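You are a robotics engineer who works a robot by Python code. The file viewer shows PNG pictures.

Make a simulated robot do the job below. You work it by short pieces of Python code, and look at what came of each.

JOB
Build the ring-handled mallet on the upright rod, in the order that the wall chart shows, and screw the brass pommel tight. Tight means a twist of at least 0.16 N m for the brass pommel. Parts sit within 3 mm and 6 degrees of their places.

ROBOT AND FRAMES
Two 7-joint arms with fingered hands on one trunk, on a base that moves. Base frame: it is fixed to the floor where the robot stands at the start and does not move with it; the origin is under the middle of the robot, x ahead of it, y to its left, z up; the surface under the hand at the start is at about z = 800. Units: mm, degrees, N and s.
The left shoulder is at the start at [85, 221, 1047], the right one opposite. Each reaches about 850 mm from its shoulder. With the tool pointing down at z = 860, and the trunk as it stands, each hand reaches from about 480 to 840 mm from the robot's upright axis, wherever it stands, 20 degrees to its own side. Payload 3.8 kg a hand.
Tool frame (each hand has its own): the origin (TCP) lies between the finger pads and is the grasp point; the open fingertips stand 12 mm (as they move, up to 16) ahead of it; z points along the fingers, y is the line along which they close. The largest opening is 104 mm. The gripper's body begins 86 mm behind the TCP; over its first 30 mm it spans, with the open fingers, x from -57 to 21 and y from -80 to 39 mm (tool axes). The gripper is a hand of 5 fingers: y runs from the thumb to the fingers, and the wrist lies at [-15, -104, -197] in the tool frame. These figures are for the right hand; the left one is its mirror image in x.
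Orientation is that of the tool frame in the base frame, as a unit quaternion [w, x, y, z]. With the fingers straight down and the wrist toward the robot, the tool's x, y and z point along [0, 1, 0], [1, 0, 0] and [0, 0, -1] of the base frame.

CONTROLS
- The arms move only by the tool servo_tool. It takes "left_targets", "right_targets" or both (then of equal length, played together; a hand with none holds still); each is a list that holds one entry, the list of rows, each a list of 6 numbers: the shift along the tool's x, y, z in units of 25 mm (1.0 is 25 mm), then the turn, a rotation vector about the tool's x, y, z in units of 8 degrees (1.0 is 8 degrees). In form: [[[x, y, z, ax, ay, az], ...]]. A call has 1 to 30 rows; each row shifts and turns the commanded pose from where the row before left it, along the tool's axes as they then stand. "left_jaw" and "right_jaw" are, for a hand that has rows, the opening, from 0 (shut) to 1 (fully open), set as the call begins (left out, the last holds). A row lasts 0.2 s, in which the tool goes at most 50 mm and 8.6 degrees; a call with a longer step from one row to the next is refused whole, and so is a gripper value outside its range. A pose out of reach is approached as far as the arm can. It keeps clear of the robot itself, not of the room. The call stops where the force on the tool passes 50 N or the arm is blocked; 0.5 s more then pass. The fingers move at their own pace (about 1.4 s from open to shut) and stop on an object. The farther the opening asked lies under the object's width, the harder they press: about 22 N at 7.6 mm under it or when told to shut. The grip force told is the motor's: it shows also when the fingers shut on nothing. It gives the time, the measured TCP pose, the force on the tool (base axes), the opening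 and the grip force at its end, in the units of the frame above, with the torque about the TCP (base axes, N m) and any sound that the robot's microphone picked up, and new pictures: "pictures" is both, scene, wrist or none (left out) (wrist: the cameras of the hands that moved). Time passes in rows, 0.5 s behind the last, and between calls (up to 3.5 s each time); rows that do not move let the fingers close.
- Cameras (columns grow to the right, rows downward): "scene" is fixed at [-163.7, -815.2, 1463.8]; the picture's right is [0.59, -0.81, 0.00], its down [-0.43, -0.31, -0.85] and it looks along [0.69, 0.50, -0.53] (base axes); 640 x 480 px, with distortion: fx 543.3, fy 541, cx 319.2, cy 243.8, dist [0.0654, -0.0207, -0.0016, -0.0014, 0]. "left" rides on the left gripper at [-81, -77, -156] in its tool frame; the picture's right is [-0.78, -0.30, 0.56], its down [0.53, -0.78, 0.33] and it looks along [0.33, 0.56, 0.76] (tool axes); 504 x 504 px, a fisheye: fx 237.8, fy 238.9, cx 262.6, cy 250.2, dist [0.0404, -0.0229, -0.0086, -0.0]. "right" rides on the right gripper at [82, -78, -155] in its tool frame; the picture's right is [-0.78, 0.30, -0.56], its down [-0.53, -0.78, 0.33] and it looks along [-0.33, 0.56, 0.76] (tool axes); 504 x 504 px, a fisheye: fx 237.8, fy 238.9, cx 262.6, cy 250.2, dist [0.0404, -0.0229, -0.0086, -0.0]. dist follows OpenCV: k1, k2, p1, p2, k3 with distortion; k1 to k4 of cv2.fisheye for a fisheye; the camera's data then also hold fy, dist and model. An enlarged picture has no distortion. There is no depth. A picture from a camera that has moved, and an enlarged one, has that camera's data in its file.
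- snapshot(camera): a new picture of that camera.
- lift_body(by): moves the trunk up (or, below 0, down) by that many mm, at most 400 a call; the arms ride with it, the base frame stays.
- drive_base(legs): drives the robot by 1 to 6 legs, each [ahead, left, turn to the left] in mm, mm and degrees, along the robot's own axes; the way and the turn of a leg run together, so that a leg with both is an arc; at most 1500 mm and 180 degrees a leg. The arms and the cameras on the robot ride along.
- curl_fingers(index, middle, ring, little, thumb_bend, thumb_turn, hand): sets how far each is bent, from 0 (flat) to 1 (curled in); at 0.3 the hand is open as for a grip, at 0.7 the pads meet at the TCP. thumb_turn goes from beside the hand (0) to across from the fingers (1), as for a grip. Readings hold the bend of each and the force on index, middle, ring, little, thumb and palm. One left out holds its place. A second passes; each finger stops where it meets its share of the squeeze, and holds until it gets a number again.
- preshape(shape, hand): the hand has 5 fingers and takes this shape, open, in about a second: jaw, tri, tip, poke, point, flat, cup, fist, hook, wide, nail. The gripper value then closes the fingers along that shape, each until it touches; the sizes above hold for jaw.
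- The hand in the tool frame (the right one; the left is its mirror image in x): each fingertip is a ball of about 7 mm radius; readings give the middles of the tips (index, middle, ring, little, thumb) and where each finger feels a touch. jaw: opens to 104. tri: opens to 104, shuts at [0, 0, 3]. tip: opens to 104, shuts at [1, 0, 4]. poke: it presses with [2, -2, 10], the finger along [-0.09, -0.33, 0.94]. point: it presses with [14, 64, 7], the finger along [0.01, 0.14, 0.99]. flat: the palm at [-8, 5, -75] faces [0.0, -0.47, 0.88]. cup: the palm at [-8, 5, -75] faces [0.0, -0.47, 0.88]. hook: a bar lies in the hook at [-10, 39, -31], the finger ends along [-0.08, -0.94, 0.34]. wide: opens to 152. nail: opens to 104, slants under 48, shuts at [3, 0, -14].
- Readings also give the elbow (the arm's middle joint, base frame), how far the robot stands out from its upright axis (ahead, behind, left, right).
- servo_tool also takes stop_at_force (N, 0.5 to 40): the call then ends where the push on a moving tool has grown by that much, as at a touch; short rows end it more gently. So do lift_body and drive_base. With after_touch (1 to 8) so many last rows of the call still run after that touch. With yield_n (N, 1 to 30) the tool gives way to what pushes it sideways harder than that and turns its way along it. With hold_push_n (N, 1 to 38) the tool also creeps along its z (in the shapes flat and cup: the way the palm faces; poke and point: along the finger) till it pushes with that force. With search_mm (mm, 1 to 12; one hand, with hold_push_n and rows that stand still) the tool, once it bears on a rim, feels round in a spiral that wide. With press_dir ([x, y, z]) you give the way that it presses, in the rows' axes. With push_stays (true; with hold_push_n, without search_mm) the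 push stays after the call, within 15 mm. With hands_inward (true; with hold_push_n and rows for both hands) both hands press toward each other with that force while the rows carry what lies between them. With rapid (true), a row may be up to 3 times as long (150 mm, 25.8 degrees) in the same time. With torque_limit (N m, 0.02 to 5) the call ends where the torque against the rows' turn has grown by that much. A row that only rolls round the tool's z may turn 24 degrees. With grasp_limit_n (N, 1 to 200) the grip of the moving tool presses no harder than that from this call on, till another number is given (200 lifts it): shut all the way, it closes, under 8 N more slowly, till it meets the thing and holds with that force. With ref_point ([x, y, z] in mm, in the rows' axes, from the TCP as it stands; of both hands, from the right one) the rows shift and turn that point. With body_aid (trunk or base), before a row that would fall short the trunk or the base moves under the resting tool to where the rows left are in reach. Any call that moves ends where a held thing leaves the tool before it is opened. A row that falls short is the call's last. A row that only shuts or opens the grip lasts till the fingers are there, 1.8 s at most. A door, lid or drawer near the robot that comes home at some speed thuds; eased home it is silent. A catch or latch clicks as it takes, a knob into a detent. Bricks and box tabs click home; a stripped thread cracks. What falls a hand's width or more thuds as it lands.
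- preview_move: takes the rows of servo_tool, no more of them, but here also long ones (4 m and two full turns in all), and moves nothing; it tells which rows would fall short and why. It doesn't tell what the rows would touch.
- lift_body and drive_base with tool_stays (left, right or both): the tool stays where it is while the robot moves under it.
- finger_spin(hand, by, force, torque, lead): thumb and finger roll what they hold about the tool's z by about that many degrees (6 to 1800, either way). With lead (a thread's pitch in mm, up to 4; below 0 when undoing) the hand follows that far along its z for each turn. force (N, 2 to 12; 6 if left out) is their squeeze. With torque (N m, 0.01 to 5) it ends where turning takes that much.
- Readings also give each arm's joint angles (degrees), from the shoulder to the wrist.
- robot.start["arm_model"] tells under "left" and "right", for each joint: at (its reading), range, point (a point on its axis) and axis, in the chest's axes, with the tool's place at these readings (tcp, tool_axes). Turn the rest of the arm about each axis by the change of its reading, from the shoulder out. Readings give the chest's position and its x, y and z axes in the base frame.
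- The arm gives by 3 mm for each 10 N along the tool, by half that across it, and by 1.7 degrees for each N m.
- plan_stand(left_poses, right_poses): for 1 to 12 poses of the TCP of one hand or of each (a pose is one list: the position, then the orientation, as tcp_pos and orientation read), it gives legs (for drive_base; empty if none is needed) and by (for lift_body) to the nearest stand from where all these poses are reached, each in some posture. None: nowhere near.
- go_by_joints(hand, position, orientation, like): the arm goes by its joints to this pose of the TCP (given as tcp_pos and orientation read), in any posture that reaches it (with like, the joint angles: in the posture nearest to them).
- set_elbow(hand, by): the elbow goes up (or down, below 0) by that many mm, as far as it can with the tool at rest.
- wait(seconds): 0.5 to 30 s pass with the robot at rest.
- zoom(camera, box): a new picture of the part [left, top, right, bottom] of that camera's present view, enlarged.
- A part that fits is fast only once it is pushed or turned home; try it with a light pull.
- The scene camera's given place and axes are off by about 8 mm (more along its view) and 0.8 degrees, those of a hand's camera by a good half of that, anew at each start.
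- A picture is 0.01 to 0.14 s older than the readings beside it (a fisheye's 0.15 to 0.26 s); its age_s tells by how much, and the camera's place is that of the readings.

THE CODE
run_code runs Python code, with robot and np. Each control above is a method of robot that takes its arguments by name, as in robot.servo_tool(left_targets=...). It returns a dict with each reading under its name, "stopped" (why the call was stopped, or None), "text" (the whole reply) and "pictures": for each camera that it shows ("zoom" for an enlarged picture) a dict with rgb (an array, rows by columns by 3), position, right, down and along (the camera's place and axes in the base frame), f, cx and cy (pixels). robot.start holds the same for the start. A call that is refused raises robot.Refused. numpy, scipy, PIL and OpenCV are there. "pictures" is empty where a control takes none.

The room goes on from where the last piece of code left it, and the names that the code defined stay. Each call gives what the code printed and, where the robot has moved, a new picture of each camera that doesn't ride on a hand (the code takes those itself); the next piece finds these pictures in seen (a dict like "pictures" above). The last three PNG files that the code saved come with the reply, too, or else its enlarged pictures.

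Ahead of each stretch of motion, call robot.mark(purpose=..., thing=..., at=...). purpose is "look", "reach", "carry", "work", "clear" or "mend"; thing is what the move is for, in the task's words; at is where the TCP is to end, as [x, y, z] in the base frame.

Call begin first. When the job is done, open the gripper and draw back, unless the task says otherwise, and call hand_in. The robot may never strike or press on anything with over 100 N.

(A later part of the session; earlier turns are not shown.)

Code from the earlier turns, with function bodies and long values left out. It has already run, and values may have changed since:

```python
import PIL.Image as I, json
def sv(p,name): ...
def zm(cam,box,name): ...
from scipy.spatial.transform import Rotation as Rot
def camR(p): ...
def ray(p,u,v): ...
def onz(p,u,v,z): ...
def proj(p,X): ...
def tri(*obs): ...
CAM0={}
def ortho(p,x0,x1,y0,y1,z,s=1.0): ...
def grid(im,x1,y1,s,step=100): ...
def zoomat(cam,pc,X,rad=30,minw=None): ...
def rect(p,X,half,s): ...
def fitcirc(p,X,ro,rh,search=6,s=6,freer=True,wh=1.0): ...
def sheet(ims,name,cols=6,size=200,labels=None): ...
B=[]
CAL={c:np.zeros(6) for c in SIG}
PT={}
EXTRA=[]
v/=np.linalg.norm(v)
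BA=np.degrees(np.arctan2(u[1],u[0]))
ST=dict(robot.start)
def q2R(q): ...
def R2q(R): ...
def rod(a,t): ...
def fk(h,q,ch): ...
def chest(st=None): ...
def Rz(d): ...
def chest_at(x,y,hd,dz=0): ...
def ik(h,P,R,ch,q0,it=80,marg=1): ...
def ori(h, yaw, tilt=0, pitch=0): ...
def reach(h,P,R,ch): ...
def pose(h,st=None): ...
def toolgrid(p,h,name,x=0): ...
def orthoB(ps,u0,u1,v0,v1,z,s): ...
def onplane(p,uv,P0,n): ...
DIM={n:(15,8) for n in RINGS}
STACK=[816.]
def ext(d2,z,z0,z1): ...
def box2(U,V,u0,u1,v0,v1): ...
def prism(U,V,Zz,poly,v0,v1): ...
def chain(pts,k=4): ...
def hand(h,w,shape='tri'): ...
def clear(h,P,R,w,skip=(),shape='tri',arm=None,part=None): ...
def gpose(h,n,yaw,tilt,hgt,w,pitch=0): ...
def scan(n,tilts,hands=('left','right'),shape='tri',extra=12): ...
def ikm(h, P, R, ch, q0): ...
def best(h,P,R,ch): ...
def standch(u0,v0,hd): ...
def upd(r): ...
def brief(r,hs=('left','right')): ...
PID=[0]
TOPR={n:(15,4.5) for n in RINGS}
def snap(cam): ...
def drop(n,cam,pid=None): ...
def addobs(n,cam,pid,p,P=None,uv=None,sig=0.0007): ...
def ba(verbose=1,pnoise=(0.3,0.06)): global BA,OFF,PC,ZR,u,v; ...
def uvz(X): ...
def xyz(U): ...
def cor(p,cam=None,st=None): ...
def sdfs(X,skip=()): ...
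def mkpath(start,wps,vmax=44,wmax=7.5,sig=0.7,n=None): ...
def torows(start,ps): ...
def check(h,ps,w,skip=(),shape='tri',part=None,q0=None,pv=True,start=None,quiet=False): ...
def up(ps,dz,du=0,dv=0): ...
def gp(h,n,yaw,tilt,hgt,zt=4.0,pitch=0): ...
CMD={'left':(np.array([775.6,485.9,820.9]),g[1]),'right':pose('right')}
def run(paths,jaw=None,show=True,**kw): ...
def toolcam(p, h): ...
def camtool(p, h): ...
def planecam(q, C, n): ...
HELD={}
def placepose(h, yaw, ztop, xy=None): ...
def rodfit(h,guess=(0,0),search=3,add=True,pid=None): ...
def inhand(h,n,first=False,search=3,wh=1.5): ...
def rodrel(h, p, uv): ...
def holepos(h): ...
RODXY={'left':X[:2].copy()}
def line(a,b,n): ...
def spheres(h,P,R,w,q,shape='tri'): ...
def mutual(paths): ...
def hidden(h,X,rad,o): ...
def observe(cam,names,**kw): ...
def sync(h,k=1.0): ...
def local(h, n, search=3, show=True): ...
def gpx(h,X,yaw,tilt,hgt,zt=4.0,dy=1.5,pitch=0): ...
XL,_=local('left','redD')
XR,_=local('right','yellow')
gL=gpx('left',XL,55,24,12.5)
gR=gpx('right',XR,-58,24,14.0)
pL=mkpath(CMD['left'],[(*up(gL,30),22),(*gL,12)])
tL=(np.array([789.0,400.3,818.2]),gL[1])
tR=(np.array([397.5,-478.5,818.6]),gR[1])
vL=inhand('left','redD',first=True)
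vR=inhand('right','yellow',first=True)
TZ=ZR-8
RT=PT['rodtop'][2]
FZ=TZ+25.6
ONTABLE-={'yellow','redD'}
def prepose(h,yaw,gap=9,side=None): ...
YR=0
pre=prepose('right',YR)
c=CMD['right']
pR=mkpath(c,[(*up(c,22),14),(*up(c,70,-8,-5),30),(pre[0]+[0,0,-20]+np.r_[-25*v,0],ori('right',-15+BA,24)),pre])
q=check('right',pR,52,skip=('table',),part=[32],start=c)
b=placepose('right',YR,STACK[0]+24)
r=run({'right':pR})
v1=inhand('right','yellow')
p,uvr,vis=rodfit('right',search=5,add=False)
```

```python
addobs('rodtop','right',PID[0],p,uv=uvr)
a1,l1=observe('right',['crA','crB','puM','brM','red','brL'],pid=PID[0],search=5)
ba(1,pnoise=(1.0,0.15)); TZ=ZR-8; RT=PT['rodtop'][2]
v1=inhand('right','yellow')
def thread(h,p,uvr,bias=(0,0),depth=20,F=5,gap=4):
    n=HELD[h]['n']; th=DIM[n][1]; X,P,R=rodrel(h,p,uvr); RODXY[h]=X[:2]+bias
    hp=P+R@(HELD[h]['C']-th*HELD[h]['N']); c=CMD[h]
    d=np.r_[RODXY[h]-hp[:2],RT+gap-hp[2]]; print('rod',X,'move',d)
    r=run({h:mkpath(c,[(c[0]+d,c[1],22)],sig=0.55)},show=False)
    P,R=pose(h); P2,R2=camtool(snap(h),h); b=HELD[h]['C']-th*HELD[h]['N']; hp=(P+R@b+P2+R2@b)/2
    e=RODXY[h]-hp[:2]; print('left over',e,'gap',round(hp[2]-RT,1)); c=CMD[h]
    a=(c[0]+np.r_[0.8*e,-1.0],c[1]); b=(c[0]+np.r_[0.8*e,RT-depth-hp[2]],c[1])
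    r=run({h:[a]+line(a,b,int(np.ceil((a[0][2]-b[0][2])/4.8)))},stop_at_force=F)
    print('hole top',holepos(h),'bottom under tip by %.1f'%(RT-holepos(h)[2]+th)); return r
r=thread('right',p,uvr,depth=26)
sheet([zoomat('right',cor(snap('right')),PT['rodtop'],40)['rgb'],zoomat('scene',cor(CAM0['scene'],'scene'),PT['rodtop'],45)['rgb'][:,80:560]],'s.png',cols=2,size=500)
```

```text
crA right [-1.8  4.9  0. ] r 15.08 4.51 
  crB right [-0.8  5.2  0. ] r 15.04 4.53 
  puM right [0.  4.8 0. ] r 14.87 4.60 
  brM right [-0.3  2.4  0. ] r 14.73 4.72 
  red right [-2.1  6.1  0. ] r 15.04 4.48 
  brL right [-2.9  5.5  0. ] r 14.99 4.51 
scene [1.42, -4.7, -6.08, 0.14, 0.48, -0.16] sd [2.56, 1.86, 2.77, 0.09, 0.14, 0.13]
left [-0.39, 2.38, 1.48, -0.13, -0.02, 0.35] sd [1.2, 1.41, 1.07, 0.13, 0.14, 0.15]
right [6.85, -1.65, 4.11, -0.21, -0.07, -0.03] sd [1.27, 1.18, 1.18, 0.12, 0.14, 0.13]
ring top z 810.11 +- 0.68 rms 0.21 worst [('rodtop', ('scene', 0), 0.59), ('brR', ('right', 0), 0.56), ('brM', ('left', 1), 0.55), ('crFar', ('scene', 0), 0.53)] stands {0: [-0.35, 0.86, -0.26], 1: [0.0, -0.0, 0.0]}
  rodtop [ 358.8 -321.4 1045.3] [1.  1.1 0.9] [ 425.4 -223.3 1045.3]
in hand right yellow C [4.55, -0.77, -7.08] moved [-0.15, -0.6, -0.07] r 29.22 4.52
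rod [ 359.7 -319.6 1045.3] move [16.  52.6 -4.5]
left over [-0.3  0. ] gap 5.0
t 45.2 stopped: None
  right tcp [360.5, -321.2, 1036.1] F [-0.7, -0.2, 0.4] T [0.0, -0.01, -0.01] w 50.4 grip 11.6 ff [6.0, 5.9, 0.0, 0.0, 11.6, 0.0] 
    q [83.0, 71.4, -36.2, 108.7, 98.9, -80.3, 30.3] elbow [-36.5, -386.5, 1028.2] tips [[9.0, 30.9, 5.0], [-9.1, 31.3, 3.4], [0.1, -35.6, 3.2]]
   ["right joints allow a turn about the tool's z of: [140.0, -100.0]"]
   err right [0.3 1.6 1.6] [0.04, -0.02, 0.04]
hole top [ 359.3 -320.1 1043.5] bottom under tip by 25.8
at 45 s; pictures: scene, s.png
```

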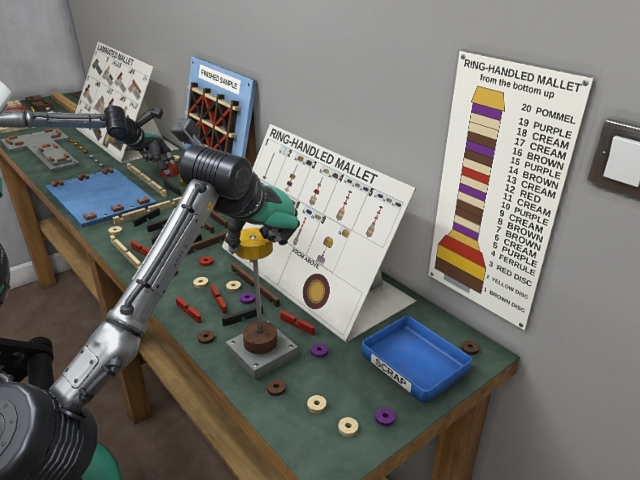

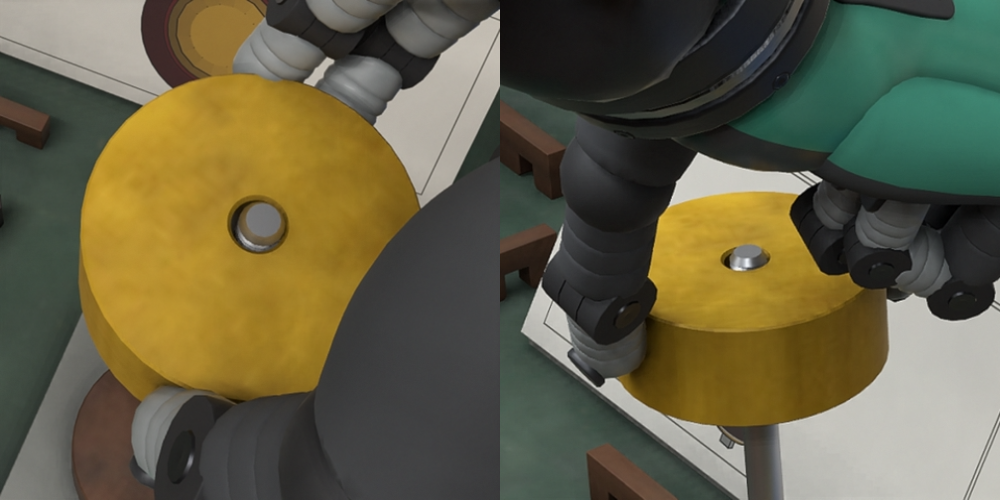

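```python
STACKH=25.5+24
def slide(h,zstop,vfast=18,y=3):
    c=CMD[h]; dz=zstop-pose(h)[0][2]
    wps=[(*up(c,dz+10),vfast),(*up(c,dz),5)] if dz<-16 else [(*up(c,dz),5)]
    return run({h:mkpath(c,wps,sig=0.55)},yield_n=y)
r=slide('right',HELD['right']['z0']+STACKH+0.8)
sv(zoomat('scene',cor(CAM0['scene'],'scene'),PT['flange']+[0,0,30],60),'f2.png')
if not r['stopped'] and abs(r['right_contact_force'][2])<6:
    c=CMD['right']; d=-(Rz(YR+BA)@[0,1,0])
    pR=[c]+mkpath(c,[(c[0]+[0,0,12]+6*d,c[1],12),(c[0]+[0,0,55]+75*d,c[1],35)],sig=0.5)
    check('right',pR,68,skip=('stack',),start=c,pv=False)
    robot.mark(purpose='clear',thing='yellow disc',at=pR[-1][0].tolist())
    r=run({'right':pR},jaw={'right':68},show=False); HELD.pop('right'); STACKH+=24; STACK[0]=TZ+STACKH
vL=inhand('left','redD'); I.fromarray(vL).save('s.png')
```

```text
t 48.1 stopped: None
  right tcp [361.3, -321.9, 868.5] F [-0.4, -0.7, 3.5] T [0.0, 0.0, 0.01] w 50.2 grip 12.3 ff [5.9, 5.9, 0.0, 0.0, 11.8, 0.0] 
    q [59.7, 81.9, -42.8, 116.3, 94.8, -52.0, 23.1] elbow [-90.1, -375.8, 1021.7] tips [[9.0, 30.9, 5.0], [-9.1, 31.3, 3.4], [0.1, -35.6, 3.2]]
   ["right joints allow a turn about the tool's z of: [160.0, -170.0]"]
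   err right [1.1 0.9 2.1] [0.04, -0.16, -0.09]
right 6 rows; clear [(13, 'rod', 0), (15, 'rod', 1), (25, 'rod', 2)] ik err 0.3 q [64.0, 82.0, -38.0, 104.0, 106.0, -63.0, 11.0] elbow [ -94.  -376.9 1028.2]
in hand left redD C [-1.58, -3.84, -5.52] moved [0.97, -1.23, -0.43] r 21.95 4.58
at 51 s; pictures: scene, f2.png, s.png
```

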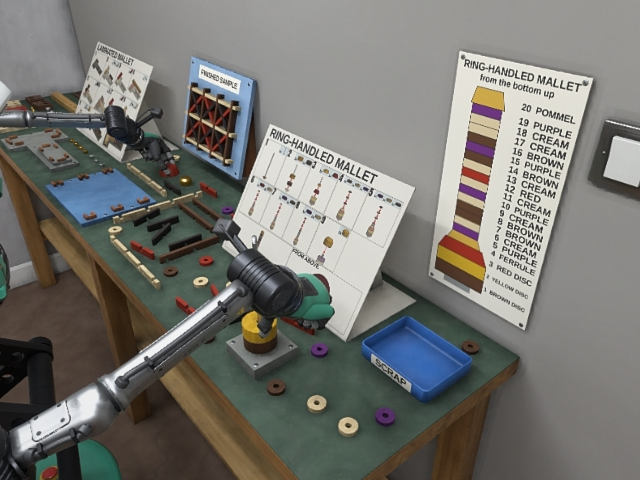

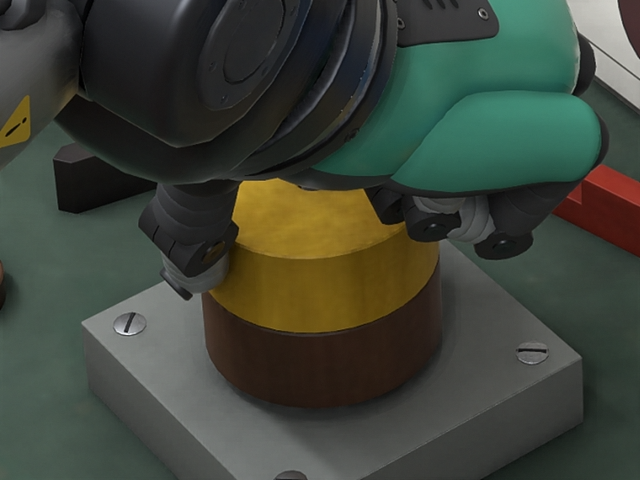

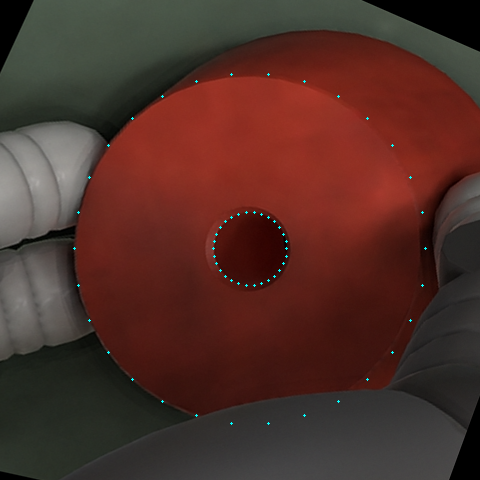

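```python
DIM['redD']=(29,22); print(PT['redD'][2]-TZ,PT['yellow'][2]-TZ,PT['pom'][2]-TZ)
YL=-30; pre=prepose('left',YL); c=CMD['left']
pL=mkpath(c,[(*up(c,22),12),(*up(c,80,-20,-10),30),(xyz([520,330,1030]),ori('left',25+BA,24)),(xyz([450,0,RT+40]),ori('left',-22+BA,24)),pre])
def ringpose(h,n,yaw,X=None,dy=1.0,dz=0):
    s=1 if h=='right' else -1; R=ori(h,yaw+BA,0,RP); X=PT[n] if X is None else X
    return np.r_[X[:2],TZ+7+dz]-R@np.array([0,-dy,3.8]),R
RP=-1.2; print((ori('right',0,0,RP)@np.array([0,-22,3.0]))[2],(ori('right',0,0,RP)@np.array([0,22,4.0]))[2])
gR=ringpose('right','puR2',35)
pR=mkpath(CMD['right'],[(*up(gR,75,-25,25),),up(gR,40)],n=14)
check('left',pL,44,skip=('table',),part=[31],start=c); q=check('right',pR,44,start=CMD['right']); mutual({'left':pL,'right':pR})
print(clear('right',*gR,44,('puR2','table')))
robot.mark(purpose='carry',thing='red disc',at=placepose('left',YL,STACK[0]+22)[0].tolist())
r=run({'left':pL,'right':pR},jaw={'right':42})
v1=inhand('left','redD'); PID[0]+=1
p,uvr,vis=rodfit('left',search=5,add=False)
sheet([v1,vis,snap('right')['rgb']],'s.png',cols=3,size=430)
```

```text
21.794490901063796 23.889191929592243 21.932075677254602
-3.4600752878583894 -3.5383894964655287
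left 25 rows; clear [(22, 'board', 2), (24, 'board', 3), (24, 'rod', 24)] ik err 0.2 q [126.0, 7.0, -82.0, 79.0, 86.0, -67.0, 71.0] elbow [ 444.6  165.7 1156.4]
  preview: every row is in reach
left fingertips at the last pose, as now bent (base frame): [[412.0, -312.0, 1070.0], [425.0, -304.0, 1063.0], [432.0, -250.0, 1119.0], [440.0, -240.0, 1119.0], [377.0, -268.0, 1067.0]]
right 14 rows; clear [(29, 'puR2', 13), (32, 'puR2', 12), (40, 'puR2', 11)] ik err 0.2 q [82.0, 54.0, -41.0, 48.0, 93.0, -84.0, -62.0] elbow [  44.8 -380.9  994. ]
  preview: every row is in reach
right fingertips at the last pose, as now bent (base frame): [[395.0, -546.0, 849.0], [401.0, -561.0, 849.0], [361.0, -595.0, 908.0], [364.0, -605.0, 914.0], [321.0, -583.0, 849.0]]
mutual 228 at 24
(np.float64(20.81554135151805), 'tray')
t 57.6 stopped: None
  left tcp [401.0, -288.8, 1070.0] F [-0.4, 0.3, -0.6] T [0.0, -0.01, -0.02] w 39.9 grip 12.1 ff [5.6, 4.5, 0.0, 0.0, 9.8, 0.0] 
    q [124.5, 6.3, -80.7, 79.1, 84.2, -68.0, 70.8] elbow [445.0, 162.0, 1154.0] tips [[-7.7, 23.4, 4.2], [7.8, 27.0, 3.9], [-0.9, -31.7, 3.2]]
  right tcp [359.7, -569.2, 851.5] F [-0.4, 0.4, -0.4] T [0.0, -0.02, 0.01] w 42.9 grip 0.0 ff [0.1, 0.0, 0.0, 0.1, 0.0, 0.0] 
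    q [81.9, 53.7, -41.8, 47.8, 93.8, -83.8, -62.5] elbow [44.0, -381.2, 1000.9] tips [[8.9, 28.2, 3.9], [-8.1, 28.0, 3.7], [-0.9, -29.0, 2.6]]
   ["left joints allow a turn about the tool's z of: [100.0, -60.0]", "right joints allow a turn about the tool's z of: [180.0, -10.0]"]
   err left [ 3.  -2.1 -0.6] [0.01, 0.1, 0.19]
   err right [-0.9 -1.  -1.4] [0.1, 0.06, 0.3]
in hand left redD C [-1.7, -3.57, -5.46] moved [-0.12, 0.28, 0.05] r 21.82 4.54
rod seen [ 3.5 -0.7  0. ]
at 58 s; pictures: scene, s.png
```

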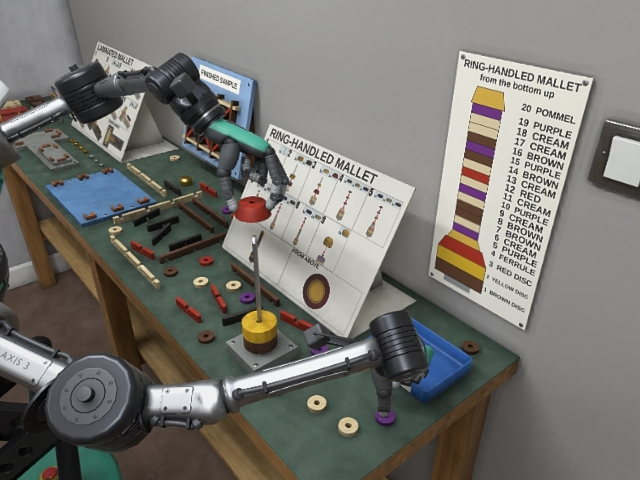

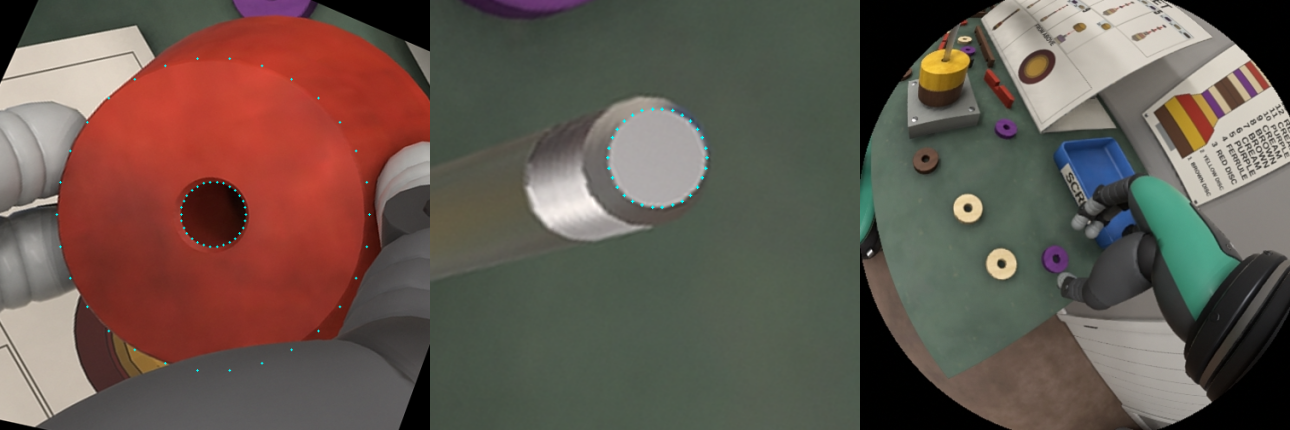

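```python
addobs('rodtop','left',PID[0],p,uv=uvr)
r=thread('left',p,uvr,depth=24)
sheet([zoomat('left',cor(snap('left')),PT['rodtop'],40)['rgb'],zoomat('scene',cor(CAM0['scene'],'scene'),PT['rodtop'],45)['rgb'][:,80:560]],'s.png',cols=2,size=500)
```

```text
rod [ 362.2 -322.1 1045.3] move [-37.7 -35.3  -4.5]
left over [ 0.2 -0.2] gap 4.5
t 60.4 stopped: stopped in row 4 (left hand): the force on the tool changed by as much as was asked; the commanded pose now lies on the row's line, as far along as the tool got
  left tcp [364.5, -325.1, 1059.2] F [0.4, -0.9, 0.3] T [0.0, 0.0, 0.03] w 40.0 grip 12.4 ff [5.1, 5.2, 0.0, 0.0, 10.2, 0.0] 
    q [128.3, -1.7, -85.0, 73.4, 86.3, -64.9, 74.1] elbow [423.1, 128.8, 1166.1] tips [[-7.7, 23.4, 4.2], [7.8, 27.0, 3.9], [-0.4, -31.7, 1.9]]
   ["left joints allow a turn about the tool's z of: [100.0, -40.0]", "stopped in row 4 (left hand): the force on the tool changed by as much as was asked; the commanded pose now lies on the row's line, as far along as the tool got"]
   err left [ 4.  -3.  21.6] [0.13, 0.15, 0.27]
hole top [ 362.3 -321.7 1065.5] bottom under tip by 1.7
at 60 s; pictures: scene, s.png
```

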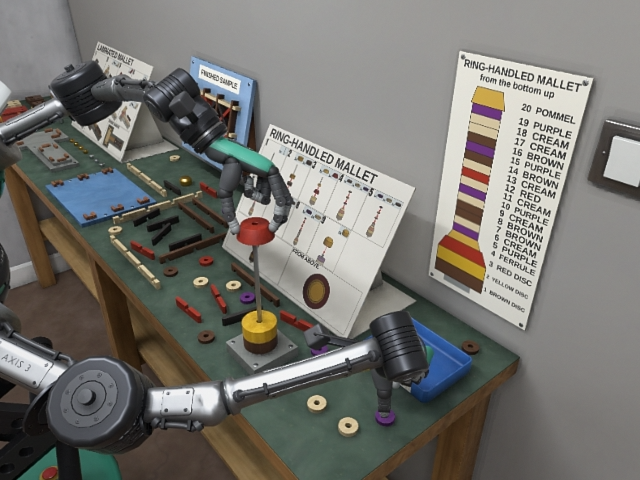

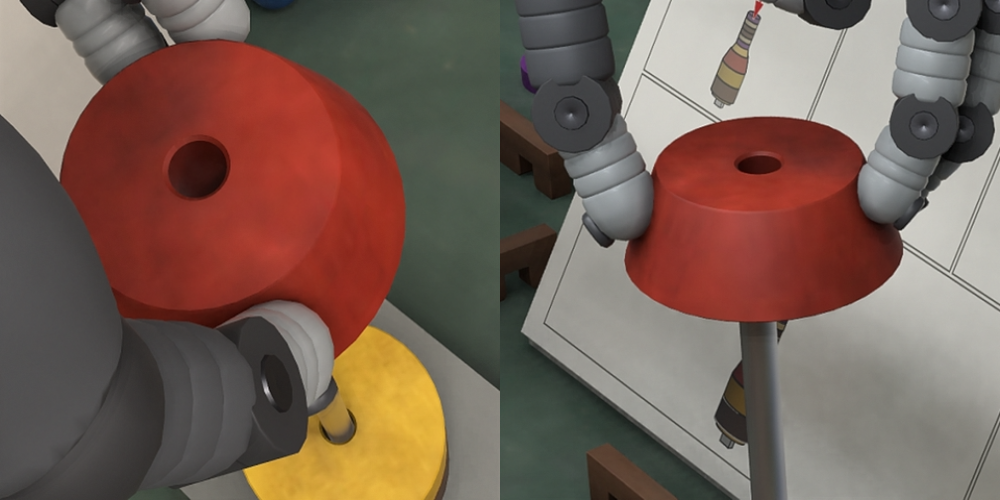

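```python
v1=inhand('left','redD')
hp=holepos('left')
ps=zoomat('scene',cor(CAM0['scene'],'scene'),PT['rodtop'],45); qs=cor(ps)
Ps,r1,r2,vis=fitcirc(qs,hp,22,4.5,search=8); print('scene top',Ps,r1,r2,'reading',hp)
b=[b for b in B if b['n']=='rodtop' and b['cam']=='scene'][0]; Xs=b['o']+b['R']@b['d']*1000
uvs=proj(ps,Xs)[0]; rs=onz(qs,*uvs,RT); print('rod by scene',rs,'hole-rod',Ps[:2]-rs[:2],'across view %.2f'%((Ps[:2]-rs[:2])@np.array([0.69,-0.72])), 'view dir',(rs-qs['position']))
a1,l1=observe('left',['crA','crB','puM','brM','red','brL','brR','crR1','crR2','puR1','brFar'],search=6)
ba(1,pnoise=(1.5,0.2)); pcx=PC[('left',PID[0])]; print(np.round(pcx,2).tolist())
ph=HELD['left']['p']; Pt,Rt=camtool(ph,'left'); uvh=proj(toolcam(ph,'left'),HELD['left']['C'])[0]
CAL['left']=CAL['left']+pcx; qh=cor(ph); CAL['left']=CAL['left']-pcx
print('hole by landmarks',onz(qh,*uvh,hp[2]),'tri',tri((qh,*uvh),(qs,*proj(qs,Ps)[0])),'rod',PT['rodtop'])
sheet([vis]+a1,'s.png',cols=6,size=200)
```

```text
in hand left redD C [-1.29, -3.46, -5.65] moved [0.41, 0.11, -0.18] r 21.58 4.53
scene top [ 360.8 -322.6 1065.5] 21.77668712331953 4.45419964869419 reading [ 362.6 -321.5 1065.5]
rod by scene [ 358.5 -322.2 1045.3] hole-rod [ 2.3 -0.4] across view 1.89 view dir [ 527.2  492.1 -425.7]
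  crA left [-0.4  2.8  0. ] r 15.04 4.56 
  crB left [-0.2  2.7  0. ] r 15.00 4.56 
  puM left [-0.   2.4  0. ] r 14.85 4.64 
  brM left [-0.2  1.4  0. ] r 14.71 4.81 
  brL left [-0.5  3.3  0. ] r 14.76 4.55 
  brR left [1.  1.5 0. ] r 14.67 4.67 
  crR1 left [1.3 1.8 0. ] r 14.94 4.52 
  crR2 left [1.6 2.1 0. ] r 14.93 4.53 
  brFar left [1.  4.2 0. ] r 14.83 4.50 
scene [0.74, -4.48, -5.02, 0.14, 0.48, -0.14] sd [2.9, 1.95, 3.13, 0.09, 0.16, 0.14]
left [-0.58, 3.32, 1.5, -0.05, 0.08, 0.37] sd [1.3, 1.53, 1.17, 0.14, 0.14, 0.15]
right [6.33, -1.76, 4.24, -0.21, -0.09, -0.02] sd [1.54, 1.42, 1.35, 0.14, 0.15, 0.15]
ring top z 810.21 +- 0.68 rms 0.17 worst [('brM', ('left', 1), 0.64), ('brR', ('right', 0), 0.51), ('rodtop', ('scene', 0), 0.46), ('puFar', ('scene', 0), 0.43)] stands {0: [0.29, 1.01, -0.21], 1: [-0.0, -0.0, 0.0]}
  rodtop [ 359.3 -321.  1044.9] [1.3 1.3 1. ] [ 425.6 -223.3 1044.9]
[-0.3, 0.07, 0.06, 0.22, 0.13, 0.11]
hole by landmarks [ 363.  -321.9 1065.5] tri (array([ 362.6, -321.7, 1064.8]), [0.7, 0.7]) rod [ 359.3 -321.  1044.9]
at 60 s; pictures: s.png
```

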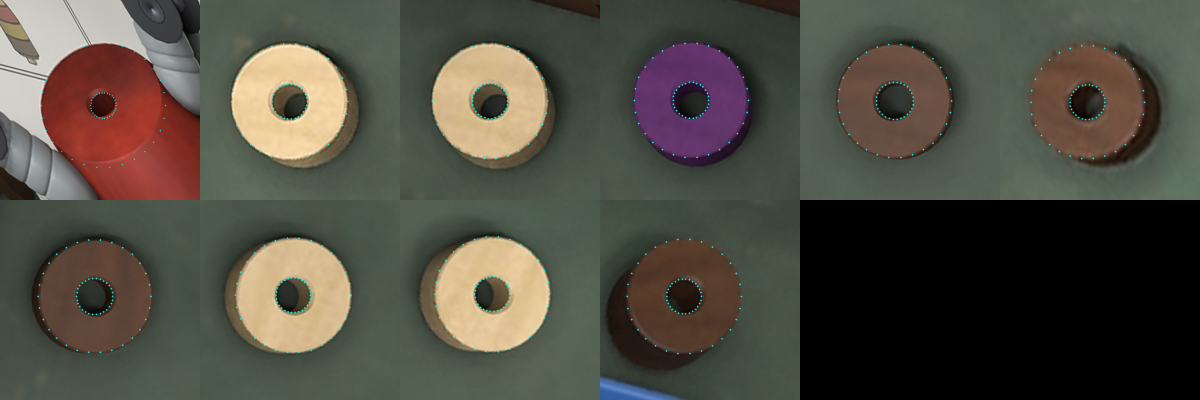

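```python
TZ=ZR-8; RT=PT['rodtop'][2]; sync('left',1.0); c=CMD['left']
robot.mark(purpose='carry',thing='red disc',at=placepose('left',YL,STACK[0]+22)[0].tolist())
a=(c[0]+[-1.3,0.35,2.0],c[1]); b=(c[0]+[-2.7,0.7,1.5],c[1]); e=(b[0]+[0,0,-25],c[1])
r=run({'left':[a,b]+line(b,e,6)},stop_at_force=5)
hp=holepos('left'); print(hp,RT-hp[2]+22)
sheet([zoomat('left',cor(snap('left')),PT['rodtop'],40)['rgb'],zoomat('scene',cor(CAM0['scene'],'scene'),PT['rodtop'],45)['rgb'][:,80:560]],'s.png',cols=2,size=500)
```

```text
t 62.4 stopped: None
  left tcp [361.2, -323.1, 1036.2] F [-0.4, -0.2, -0.4] T [0.0, -0.02, -0.02] w 40.0 grip 12.6 ff [5.1, 5.2, 0.0, 0.1, 10.2, 0.0] 
    q [126.4, -0.9, -86.3, 76.6, 83.7, -63.3, 76.7] elbow [424.3, 131.5, 1155.8] tips [[-7.7, 23.4, 4.2], [7.8, 27.0, 3.9], [-0.4, -31.7, 1.9]]
   ["left joints allow a turn about the tool's z of: [100.0, -50.0]"]
   err left [-0.4  0.9 -0.1] [-0.12, 0.04, -0.06]
[ 359.  -320.7 1041.7] 25.134624756954054
at 62 s; pictures: scene, s.png
```

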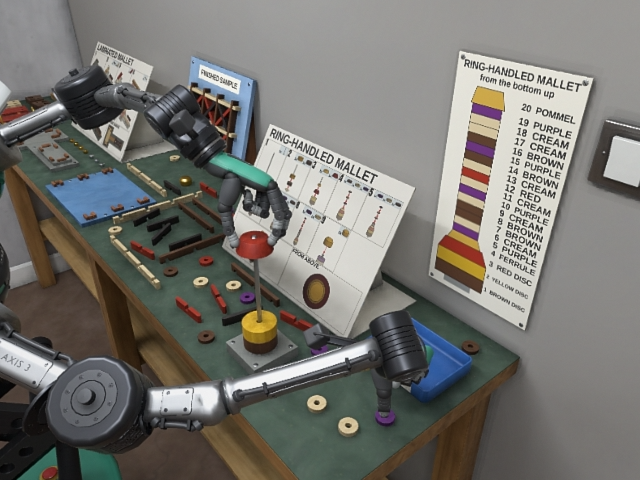

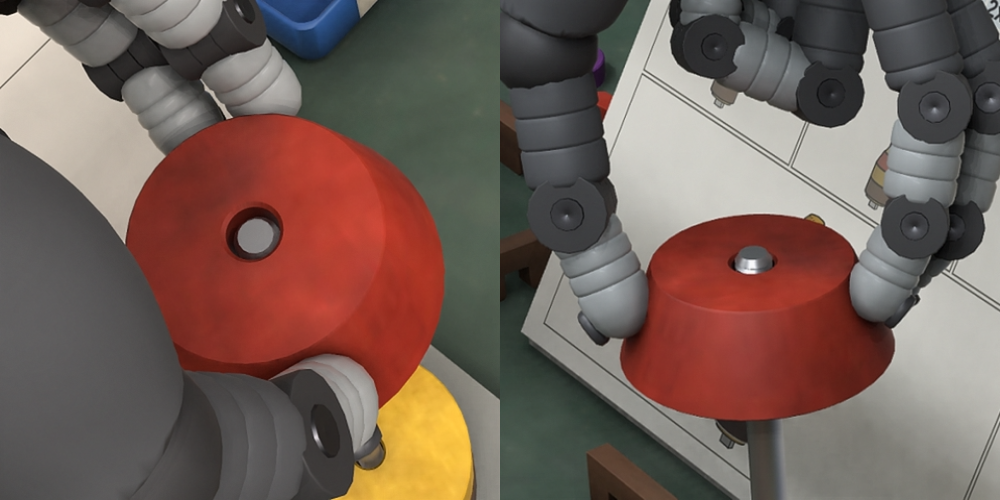

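```python
p=zoomat('left',cor(snap('left')),PT['rodtop'],40); print(p['age_s'],camtool(p,'left')[0]); sv(p,'f1.png')
r=slide('left',HELD['left']['z0']+STACKH+1.2)
def release(h,yaw,w,name,side=75,upz=55):
    c=CMD[h]; s=1 if h=='right' else -1; d=-s*(Rz(yaw+BA)@[0,1,0])
    pp=[c]+mkpath(c,[(c[0]+[0,0,12]+5*d,c[1],12),(c[0]+[0,0,upz]+side*d,c[1],35)],sig=0.5)
    check(h,pp,w,skip=('stack',),start=c,pv=False)
    robot.mark(purpose='clear',thing=name,at=pp[-1][0].tolist())
    r=run({h:pp},jaw={h:w},show=False); HELD.pop(h); return r
sv(zoomat('scene',cor(CAM0['scene'],'scene'),PT['flange']+[0,0,50],60),'f2.png')
if not r['stopped'] and abs(r['left_contact_force'][2])<7:
    release('left',YL,56,'red disc'); STACKH+=22; STACK[0]=TZ+STACKH
DIM['ferr']=(19,16)
for t in (18,21):
  for yw in (10,15,20,25,30,35):
    g=gp('left','ferr',yw,t,11); print(t,yw,[ (round(c),k) for c,k in [clear('left',*up(g,d,-d*0.2),46,('ferr','table')) for d in (0,20,50,90)]])
```

```text
0.213 [ 360.3 -324.6 1035.9]
t 65.2 stopped: None
  left tcp [361.7, -324.9, 892.9] F [-0.2, 0.6, 0.1] T [-0.01, 0.0, 0.02] w 40.2 grip 12.0 ff [5.1, 5.0, 0.1, 0.1, 10.1, 0.0] 
    q [113.9, 0.7, -95.7, 84.6, 67.2, -54.1, 87.4] elbow [446.8, 129.8, 1086.5] tips [[-7.7, 23.4, 4.2], [7.8, 27.0, 3.9], [-0.4, -31.7, 1.9]]
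   ["left joints allow a turn about the tool's z of: [110.0, -60.0]"]
   err left [ 0.1 -0.9 -0.2] [-0.12, 0.04, -0.06]
left 6 rows; clear [(12, 'rod', 0), (14, 'rod', 1), (20, 'rod', 2)] ik err 0.1 q [118.0, 13.0, -92.0, 92.0, 75.0, -57.0, 79.0] elbow [ 473.2  190.7 1110.8]
18 10 [(8, 'board'), (9, 'board'), (15, 'board'), (29, 'board')]
18 15 [(8, 'board'), (10, 'board'), (18, 'board'), (32, 'board')]
18 20 [(5, 'easel1'), (13, 'board'), (23, 'board'), (34, 'easel1')]
18 25 [(-1, 'easel1'), (12, 'easel1'), (27, 'board'), (31, 'easel1')]
18 30 [(-7, 'easel1'), (6, 'easel1'), (26, 'easel1'), (28, 'easel1')]
18 35 [(-13, 'easel1'), (0, 'easel1'), (19, 'easel1'), (26, 'easel1')]
21 10 [(5, 'board'), (5, 'board'), (12, 'board'), (27, 'board')]
21 15 [(5, 'board'), (7, 'board'), (16, 'board'), (31, 'board')]
21 20 [(6, 'board'), (11, 'board'), (22, 'board'), (34, 'easel1')]
21 25 [(4, 'easel1'), (16, 'board'), (26, 'board'), (31, 'easel1')]
21 30 [(-1, 'easel1'), (12, 'easel1'), (29, 'easel1'), (29, 'easel1')]
21 35 [(-7, 'easel1'), (6, 'easel1'), (26, 'easel1'), (26, 'easel1')]
at 68 s; pictures: scene, f1.png, f2.png
```

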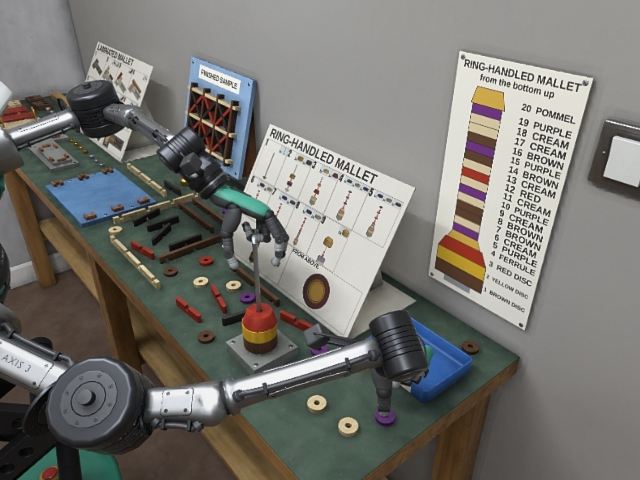

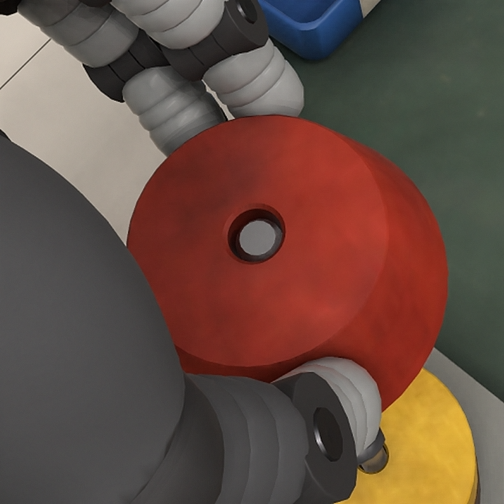

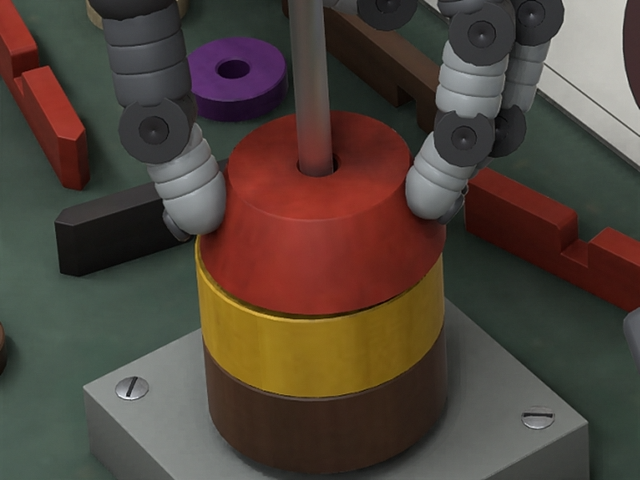

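```python
_hand=hand
def hand(h,w,shape='tri'):
    Hs=_hand(h,w,shape); Hs[-2]=[90*(1 if h=='right' else -1),-91,-174,29]; return Hs
def settle(ps,k=2): return list(ps)+[ps[-1]]*k
for yw in (20,24,28):
    g=gp('left','ferr',yw,20,11); print(yw,[ (round(c),k) for c,k in [clear('left',*up(g,d,-d*0.25),46,('ferr','table')) for d in (0,20,50,90)]])
gL=gp('left','ferr',24,20,11); c=CMD['left']
pL=settle(mkpath(c,[(xyz([490,90,965]),ori('left',0+BA,22)),(*up(gL,100,-70,5),),up(gL,55,-14)]))
check('left',pL,50,start=c)
robot.mark(purpose='reach',thing='ferrule',at=gL[0].tolist())
r=run({'left':pL},jaw={'left':46})
a1,l1=observe('left',['ferr','puFar'],search=5)
sheet(a1+[zoomat('left',cor(snap('left')),PT['ferr'],40)['rgb']],'s.png',cols=3,size=400); sv(snap('left'),'l.png')
```

```text
20 [(3, 'easel1'), (12, 'board'), (24, 'board'), (34, 'easel1')]
24 [(-1, 'easel1'), (13, 'easel1'), (27, 'board'), (32, 'easel1')]
28 [(-4, 'easel1'), (9, 'easel1'), (30, 'easel1'), (30, 'easel1')]
left 16 rows; clear [(22, 'easel1', 9), (24, 'easel1', 8), (29, 'board', 13)] ik err 0.1 q [116.0, 50.0, -103.0, 96.0, 58.0, -66.0, 100.0] elbow [ 484.1  371.5 1079.7]
  preview: every row is in reach
left fingertips at the last pose, as now bent (base frame): [[758.0, 0.0, 872.0], [755.0, 16.0, 866.0], [708.0, 45.0, 915.0], [704.0, 57.0, 918.0], [686.0, -3.0, 869.0]]
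t 71.0 stopped: None
  left tcp [722.7, 3.4, 871.8] F [0.5, -0.3, -0.8] T [0.01, 0.0, 0.03] w 44.9 grip 0.1 ff [0.1, 0.0, 0.1, 0.1, 0.1, 0.0] 
    q [114.9, 49.7, -102.3, 95.6, 57.8, -65.8, 100.1] elbow [485.8, 373.3, 1079.3] tips [[-9.7, 29.9, 4.1], [7.8, 29.5, 3.8], [0.5, -30.5, 3.0]]
   ["left joints allow a turn about the tool's z of: [50.0, -100.0]"]
   err left [ 0.4 -0.3 -0.2] [-0.04, 0.17, 0.19]
  ferr left [1.5 0.7 0. ] r 14.23 4.42
at 71 s; pictures: scene, s.png, l.png
```

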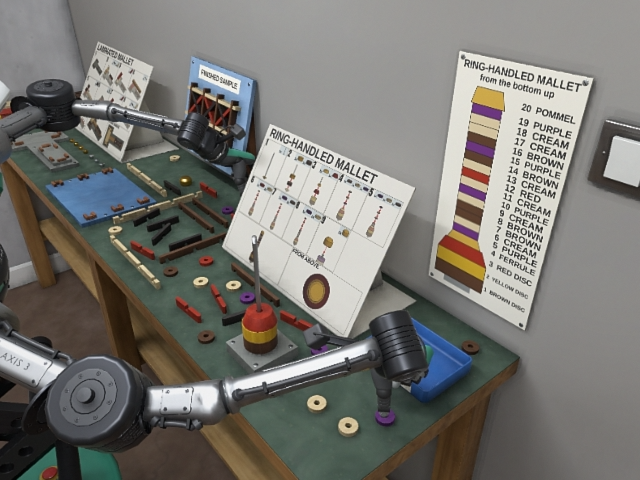

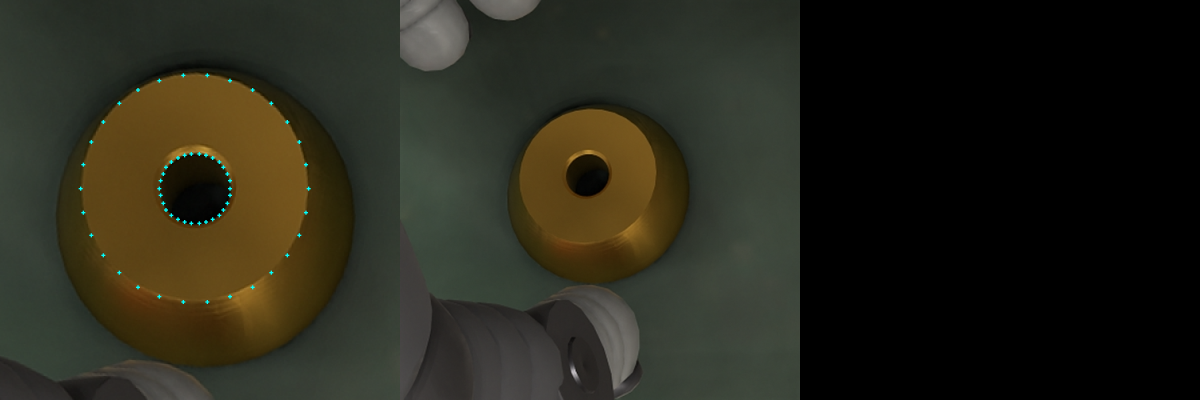

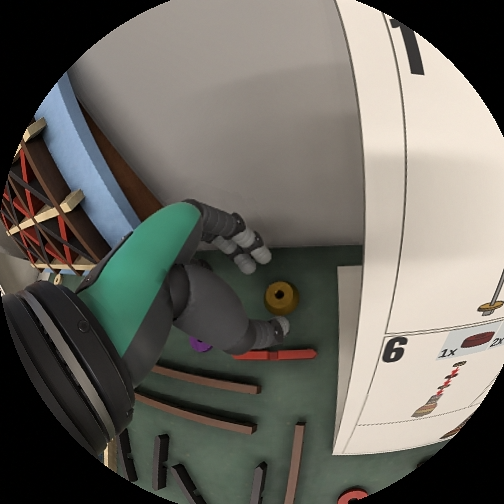

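```python
TOPR['ferr']=(14.4,4.5); EXTRA[:]=[lambda X,zr:np.r_[(zr-810.3)/0.7,(X['ferr'][2]-zr-5)/4]]
pc=cor(snap('left')); p=zoomat('left',pc,PT['ferr'],28); q=cor(p)
Pt_,r1,r2,vis=fitcirc(q,PT['ferr'],14.4,4.5,search=4,s=8); uvt=proj(q,Pt_)[0]
Pb,rb,_,vis2=fitcirc(q,np.r_[Pt_[:2],TZ],20,0,search=3,s=8); print(Pt_,r1,Pb,rb,q['position'])
o,d=ray(q,*uvt); hh=np.linalg.lstsq(np.c_[d[:2]],Pb[:2]-o[:2],rcond=None)[0][0]; Xt=o+hh*d; print('top by bottom centre',Xt,Xt[2]-TZ,'top r',r1*(o[2]-Xt[2])/(o[2]-Pt_[2]))
print('camera',uvz(pc['position']))
for uv in [(335,0),(355,100),(363,200),(360,300),(345,400),(334,455)]:
    print(uvz(onplane(pc,uv,xyz([560,0,TZ]),np.cross(xyz([705,0,1066])-xyz([560,0,TZ]),np.r_[v,0]))))
print('base',uvz(onz(pc,338,266,TZ)),'wall',uvz(onz(pc,300,247,TZ)),'board corner',uvz(onplane(pc,(45,97),xyz([709.3,0,877]),np.cross(xyz([778,0,1112])-xyz([709.3,0,877]),np.r_[v,0]))),uvz(onplane(pc,(120,240),xyz([709.3,0,877]),np.cross(xyz([778,0,1112])-xyz([709.3,0,877]),np.r_[v,0]))))
sheet([vis,vis2],'s.png',cols=2,size=450)
for yw in (12,16,20):
  for t in (0,10,20):
    g=gp('left','ferr',yw,t,10); Hs=hand('left',46); X=g[0]+Hs[:,:3]@g[1].T; D=sdfs(X)
    print(yw,t,[(k,round((D[k]-Hs[:,3]).min()),Hs[(D[k]-Hs[:,3]).argmin()].tolist()) for k in ('easel1','board','wall')])
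```

```text
[737.5  -0.4 818.2] 14.24994247721213 [739.9   0.3 802.2] 19.95189283346812 [ 649.1  -30.5 1044.5]
top by bottom centre [739.9   0.4 812.2] 9.987656343287085 top r 14.62861985684892
camera [ 634.5  130.  1044.5]
[ 692.2  121.3 1042.7]
[ 680.8  121.7 1021.9]
[ 670.3  121.4 1002.9]
[655.9 121.1 976.6]
[621.9 120.9 914.9]
[545.5 117.2 775.9]
base [750.8 120.2 802.2] wall [777.4 163.6 802.2] board corner [ 763.6  306.6 1062.6] [722.7 306.5 922.9]
12 0 [('easel1', -13, [-90.0, -91.0, -174.0, 29.0]), ('board', 33, [44.0, 18.0, -86.0, 14.0]), ('wall', 20, [-12.0, 34.19230769230769, -40.0, 11.0])]
12 10 [('easel1', -1, [-90.0, -91.0, -174.0, 29.0]), ('board', 19, [44.0, 18.0, -86.0, 14.0]), ('wall', 21, [-12.0, 34.19230769230769, -40.0, 11.0])]
12 20 [('easel1', 10, [-90.0, -91.0, -174.0, 29.0]), ('board', 6, [44.0, 18.0, -86.0, 14.0]), ('wall', 23, [-10.5, 33.80769230769231, -11.0352, 10.0])]
16 0 [('easel1', -20, [-90.0, -91.0, -174.0, 29.0]), ('board', 33, [44.0, 18.0, -86.0, 14.0]), ('wall', 19, [-12.0, 34.19230769230769, -40.0, 11.0])]
16 10 [('easel1', -6, [-90.0, -91.0, -174.0, 29.0]), ('board', 18, [44.0, 18.0, -86.0, 14.0]), ('wall', 22, [-12.0, 34.19230769230769, -40.0, 11.0])]
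16 20 [('easel1', 6, [-90.0, -91.0, -174.0, 29.0]), ('board', 6, [44.0, 18.0, -86.0, 14.0]), ('wall', 23, [-10.5, 33.80769230769231, -11.0352, 10.0])]
20 0 [('easel1', -27, [-90.0, -91.0, -174.0, 29.0]), ('board', 33, [44.0, 18.0, -86.0, 14.0]), ('wall', 19, [-12.0, 34.19230769230769, -40.0, 11.0])]
20 10 [('easel1', -11, [-90.0, -91.0, -174.0, 29.0]), ('board', 19, [44.0, 18.0, -86.0, 14.0]), ('wall', 22, [-12.0, 34.19230769230769, -40.0, 11.0])]
20 20 [('easel1', 2, [-90.0, -91.0, -174.0, 29.0]), ('board', 7, [44.0, 18.0, -86.0, 14.0]), ('wall', 23, [-10.5, 33.80769230769231, -11.0352, 10.0])]
at 71 s; pictures: s.png
```

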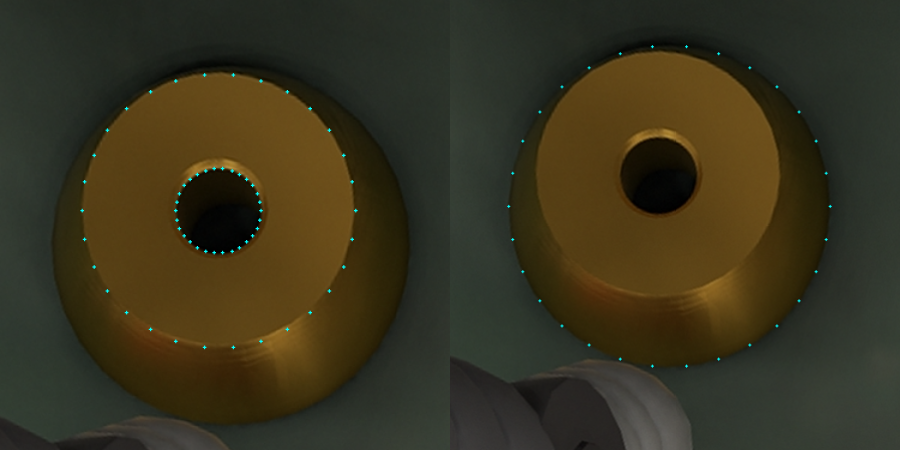

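```python
PT['ferr']=np.array([739.7,0.3,TZ+11]); DIM['ferr']=(19,11); TOPR['ferr']=(14.6,4.5)
B[:]=[b for b in B if b['n']!='ferr']; EXTRA[:]=[lambda X,zr:np.r_[(zr-810.3)/0.7]]
for yw in (-30,-22,-15,-8):
    g=ringpose('left','ferr',yw); print(yw,[ (round(c),k) for c,k in [clear('left',*up(g,d),46,('ferr','table')) for d in (0,20,50)]])
gL=ringpose('left','ferr',-18); sync('left',0.6); c=CMD['left']
pL=settle(mkpath(c,[(up(gL,45,-12)[0],ori('left',-5+BA,6)),(*up(gL,14),14)],wmax=6.5))
check('left',pL,46,start=c,skip=('ferr','table'))
```

```text
-30 [(13, 'wall'), (13, 'wall'), (13, 'wall')]
-22 [(17, 'strip'), (17, 'wall'), (17, 'wall')]
-15 [(15, 'strip'), (17, 'wall'), (17, 'wall')]
-8 [(12, 'easel1'), (17, 'wall'), (17, 'wall')]
left 12 rows; clear [(17, 'wall', 9), (17, 'wall', 10), (17, 'wall', 11)] ik err 0.3 q [112.0, 46.0, -105.0, 83.0, 71.0, -50.0, 43.0] elbow [ 489.8  350.1 1071.7]
  preview: every row is in reach
left fingertips at the last pose, as now bent (base frame): [[760.0, -23.0, 824.0], [769.0, -9.0, 824.0], [746.0, 26.0, 882.0], [751.0, 37.0, 889.0], [713.0, 17.0, 824.0]]
at 71 s; pictures: scene
```

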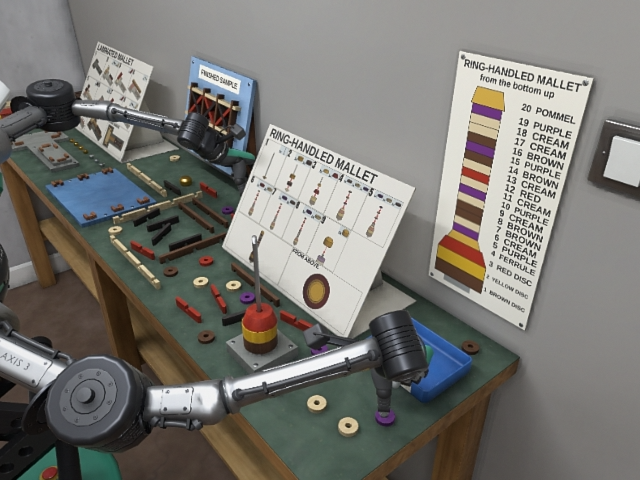

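```python
robot.mark(purpose='reach',thing='ferrule',at=gL[0].tolist())
r=run({'left':pL})
def touchdown(h,n,search=4,dy=0.5,press=0.8,maxcorr=6,dx=0):
    # from a low hover: centre on what the camera sees and set the tips on the bench
    pcc=cor(snap(h)); ro,rh=TOPR[n]; p=zoomat(h,pcc,PT[n],ro+search+8)
    X,r1,r2,vis=fitcirc(cor(p),PT[n],ro,rh,search=search,wh=1.5); P,R=camtool(p,h)
    tips=np.array(ST[h+'_fingertips'])[[0,1,4]]; mid=(tips[0]+tips[1])/4+tips[2]/2
    want=np.array([dx+0.5*mid[0],mid[1]-dy,3.8]); d=X-(P+R@want)
    z=(P[2]+pose(h)[0][2])/2; d[2]=TZC[h]+7-press-(z+(R@[0,0,3.7])[2])
    print('seen',X-PT[n],'r %.2f %.2f'%(r1,r2),'move',d)
    if np.hypot(*d[:2])>maxcorr or abs(r2-rh)>0.4: I.fromarray(vis).save('s.png'); raise RuntimeError('check')
    c=CMD[h]; e=(c[0]+d,c[1]); m=(c[0]+d*[1,1,0.35],c[1])
    r=run({h:settle(mkpath(c,[(*m,10),(*e,6)],sig=0.4),1)}); PT[n][:2]=X[:2]; return r
TZC={'left':802.8,'right':802.3}
r=touchdown('left','ferr')
sv(zoomat('left',cor(snap('left')),PT['ferr'],42),'f1.png')
```

```text
t 73.5 stopped: None
  left tcp [739.9, 1.5, 827.1] F [0.3, 0.5, -0.7] T [0.01, -0.01, 0.0] w 44.9 grip 0.0 ff [0.1, 0.0, 0.0, 0.0, 0.1, 0.0] 
    q [112.7, 46.1, -104.9, 83.5, 70.9, -50.4, 43.2] elbow [487.1, 352.3, 1069.5] tips [[-9.7, 29.9, 4.1], [7.8, 29.5, 3.8], [0.5, -30.5, 3.0]]
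   ["left joints allow a turn about the tool's z of: [80.0, -100.0]"]
   err left [-0.6  1.7  0.1] [-0.03, -0.14, -0.12]
seen [ 0.3 -0.6  0. ] r 14.84 4.56 move [  0.5  -0.7 -14.9]
t 74.6 stopped: None
  left tcp [740.5, -0.3, 812.5] F [0.9, 0.5, 0.0] T [0.0, 0.03, 0.0] w 44.9 grip 0.1 ff [0.0, 0.0, 0.0, 0.0, 0.7, 0.1] 
    q [111.1, 45.6, -105.0, 82.6, 69.8, -49.1, 43.8] elbow [490.0, 348.0, 1061.6] tips [[-9.7, 29.9, 4.1], [7.8, 29.5, 3.8], [0.5, -30.5, 3.0]]
   ["left joints allow a turn about the tool's z of: [80.0, -100.0]"]
   err left [-0.4  0.6  0.3] [-0.14, 0.06, -0.02]
at 75 s; pictures: scene, f1.png
```

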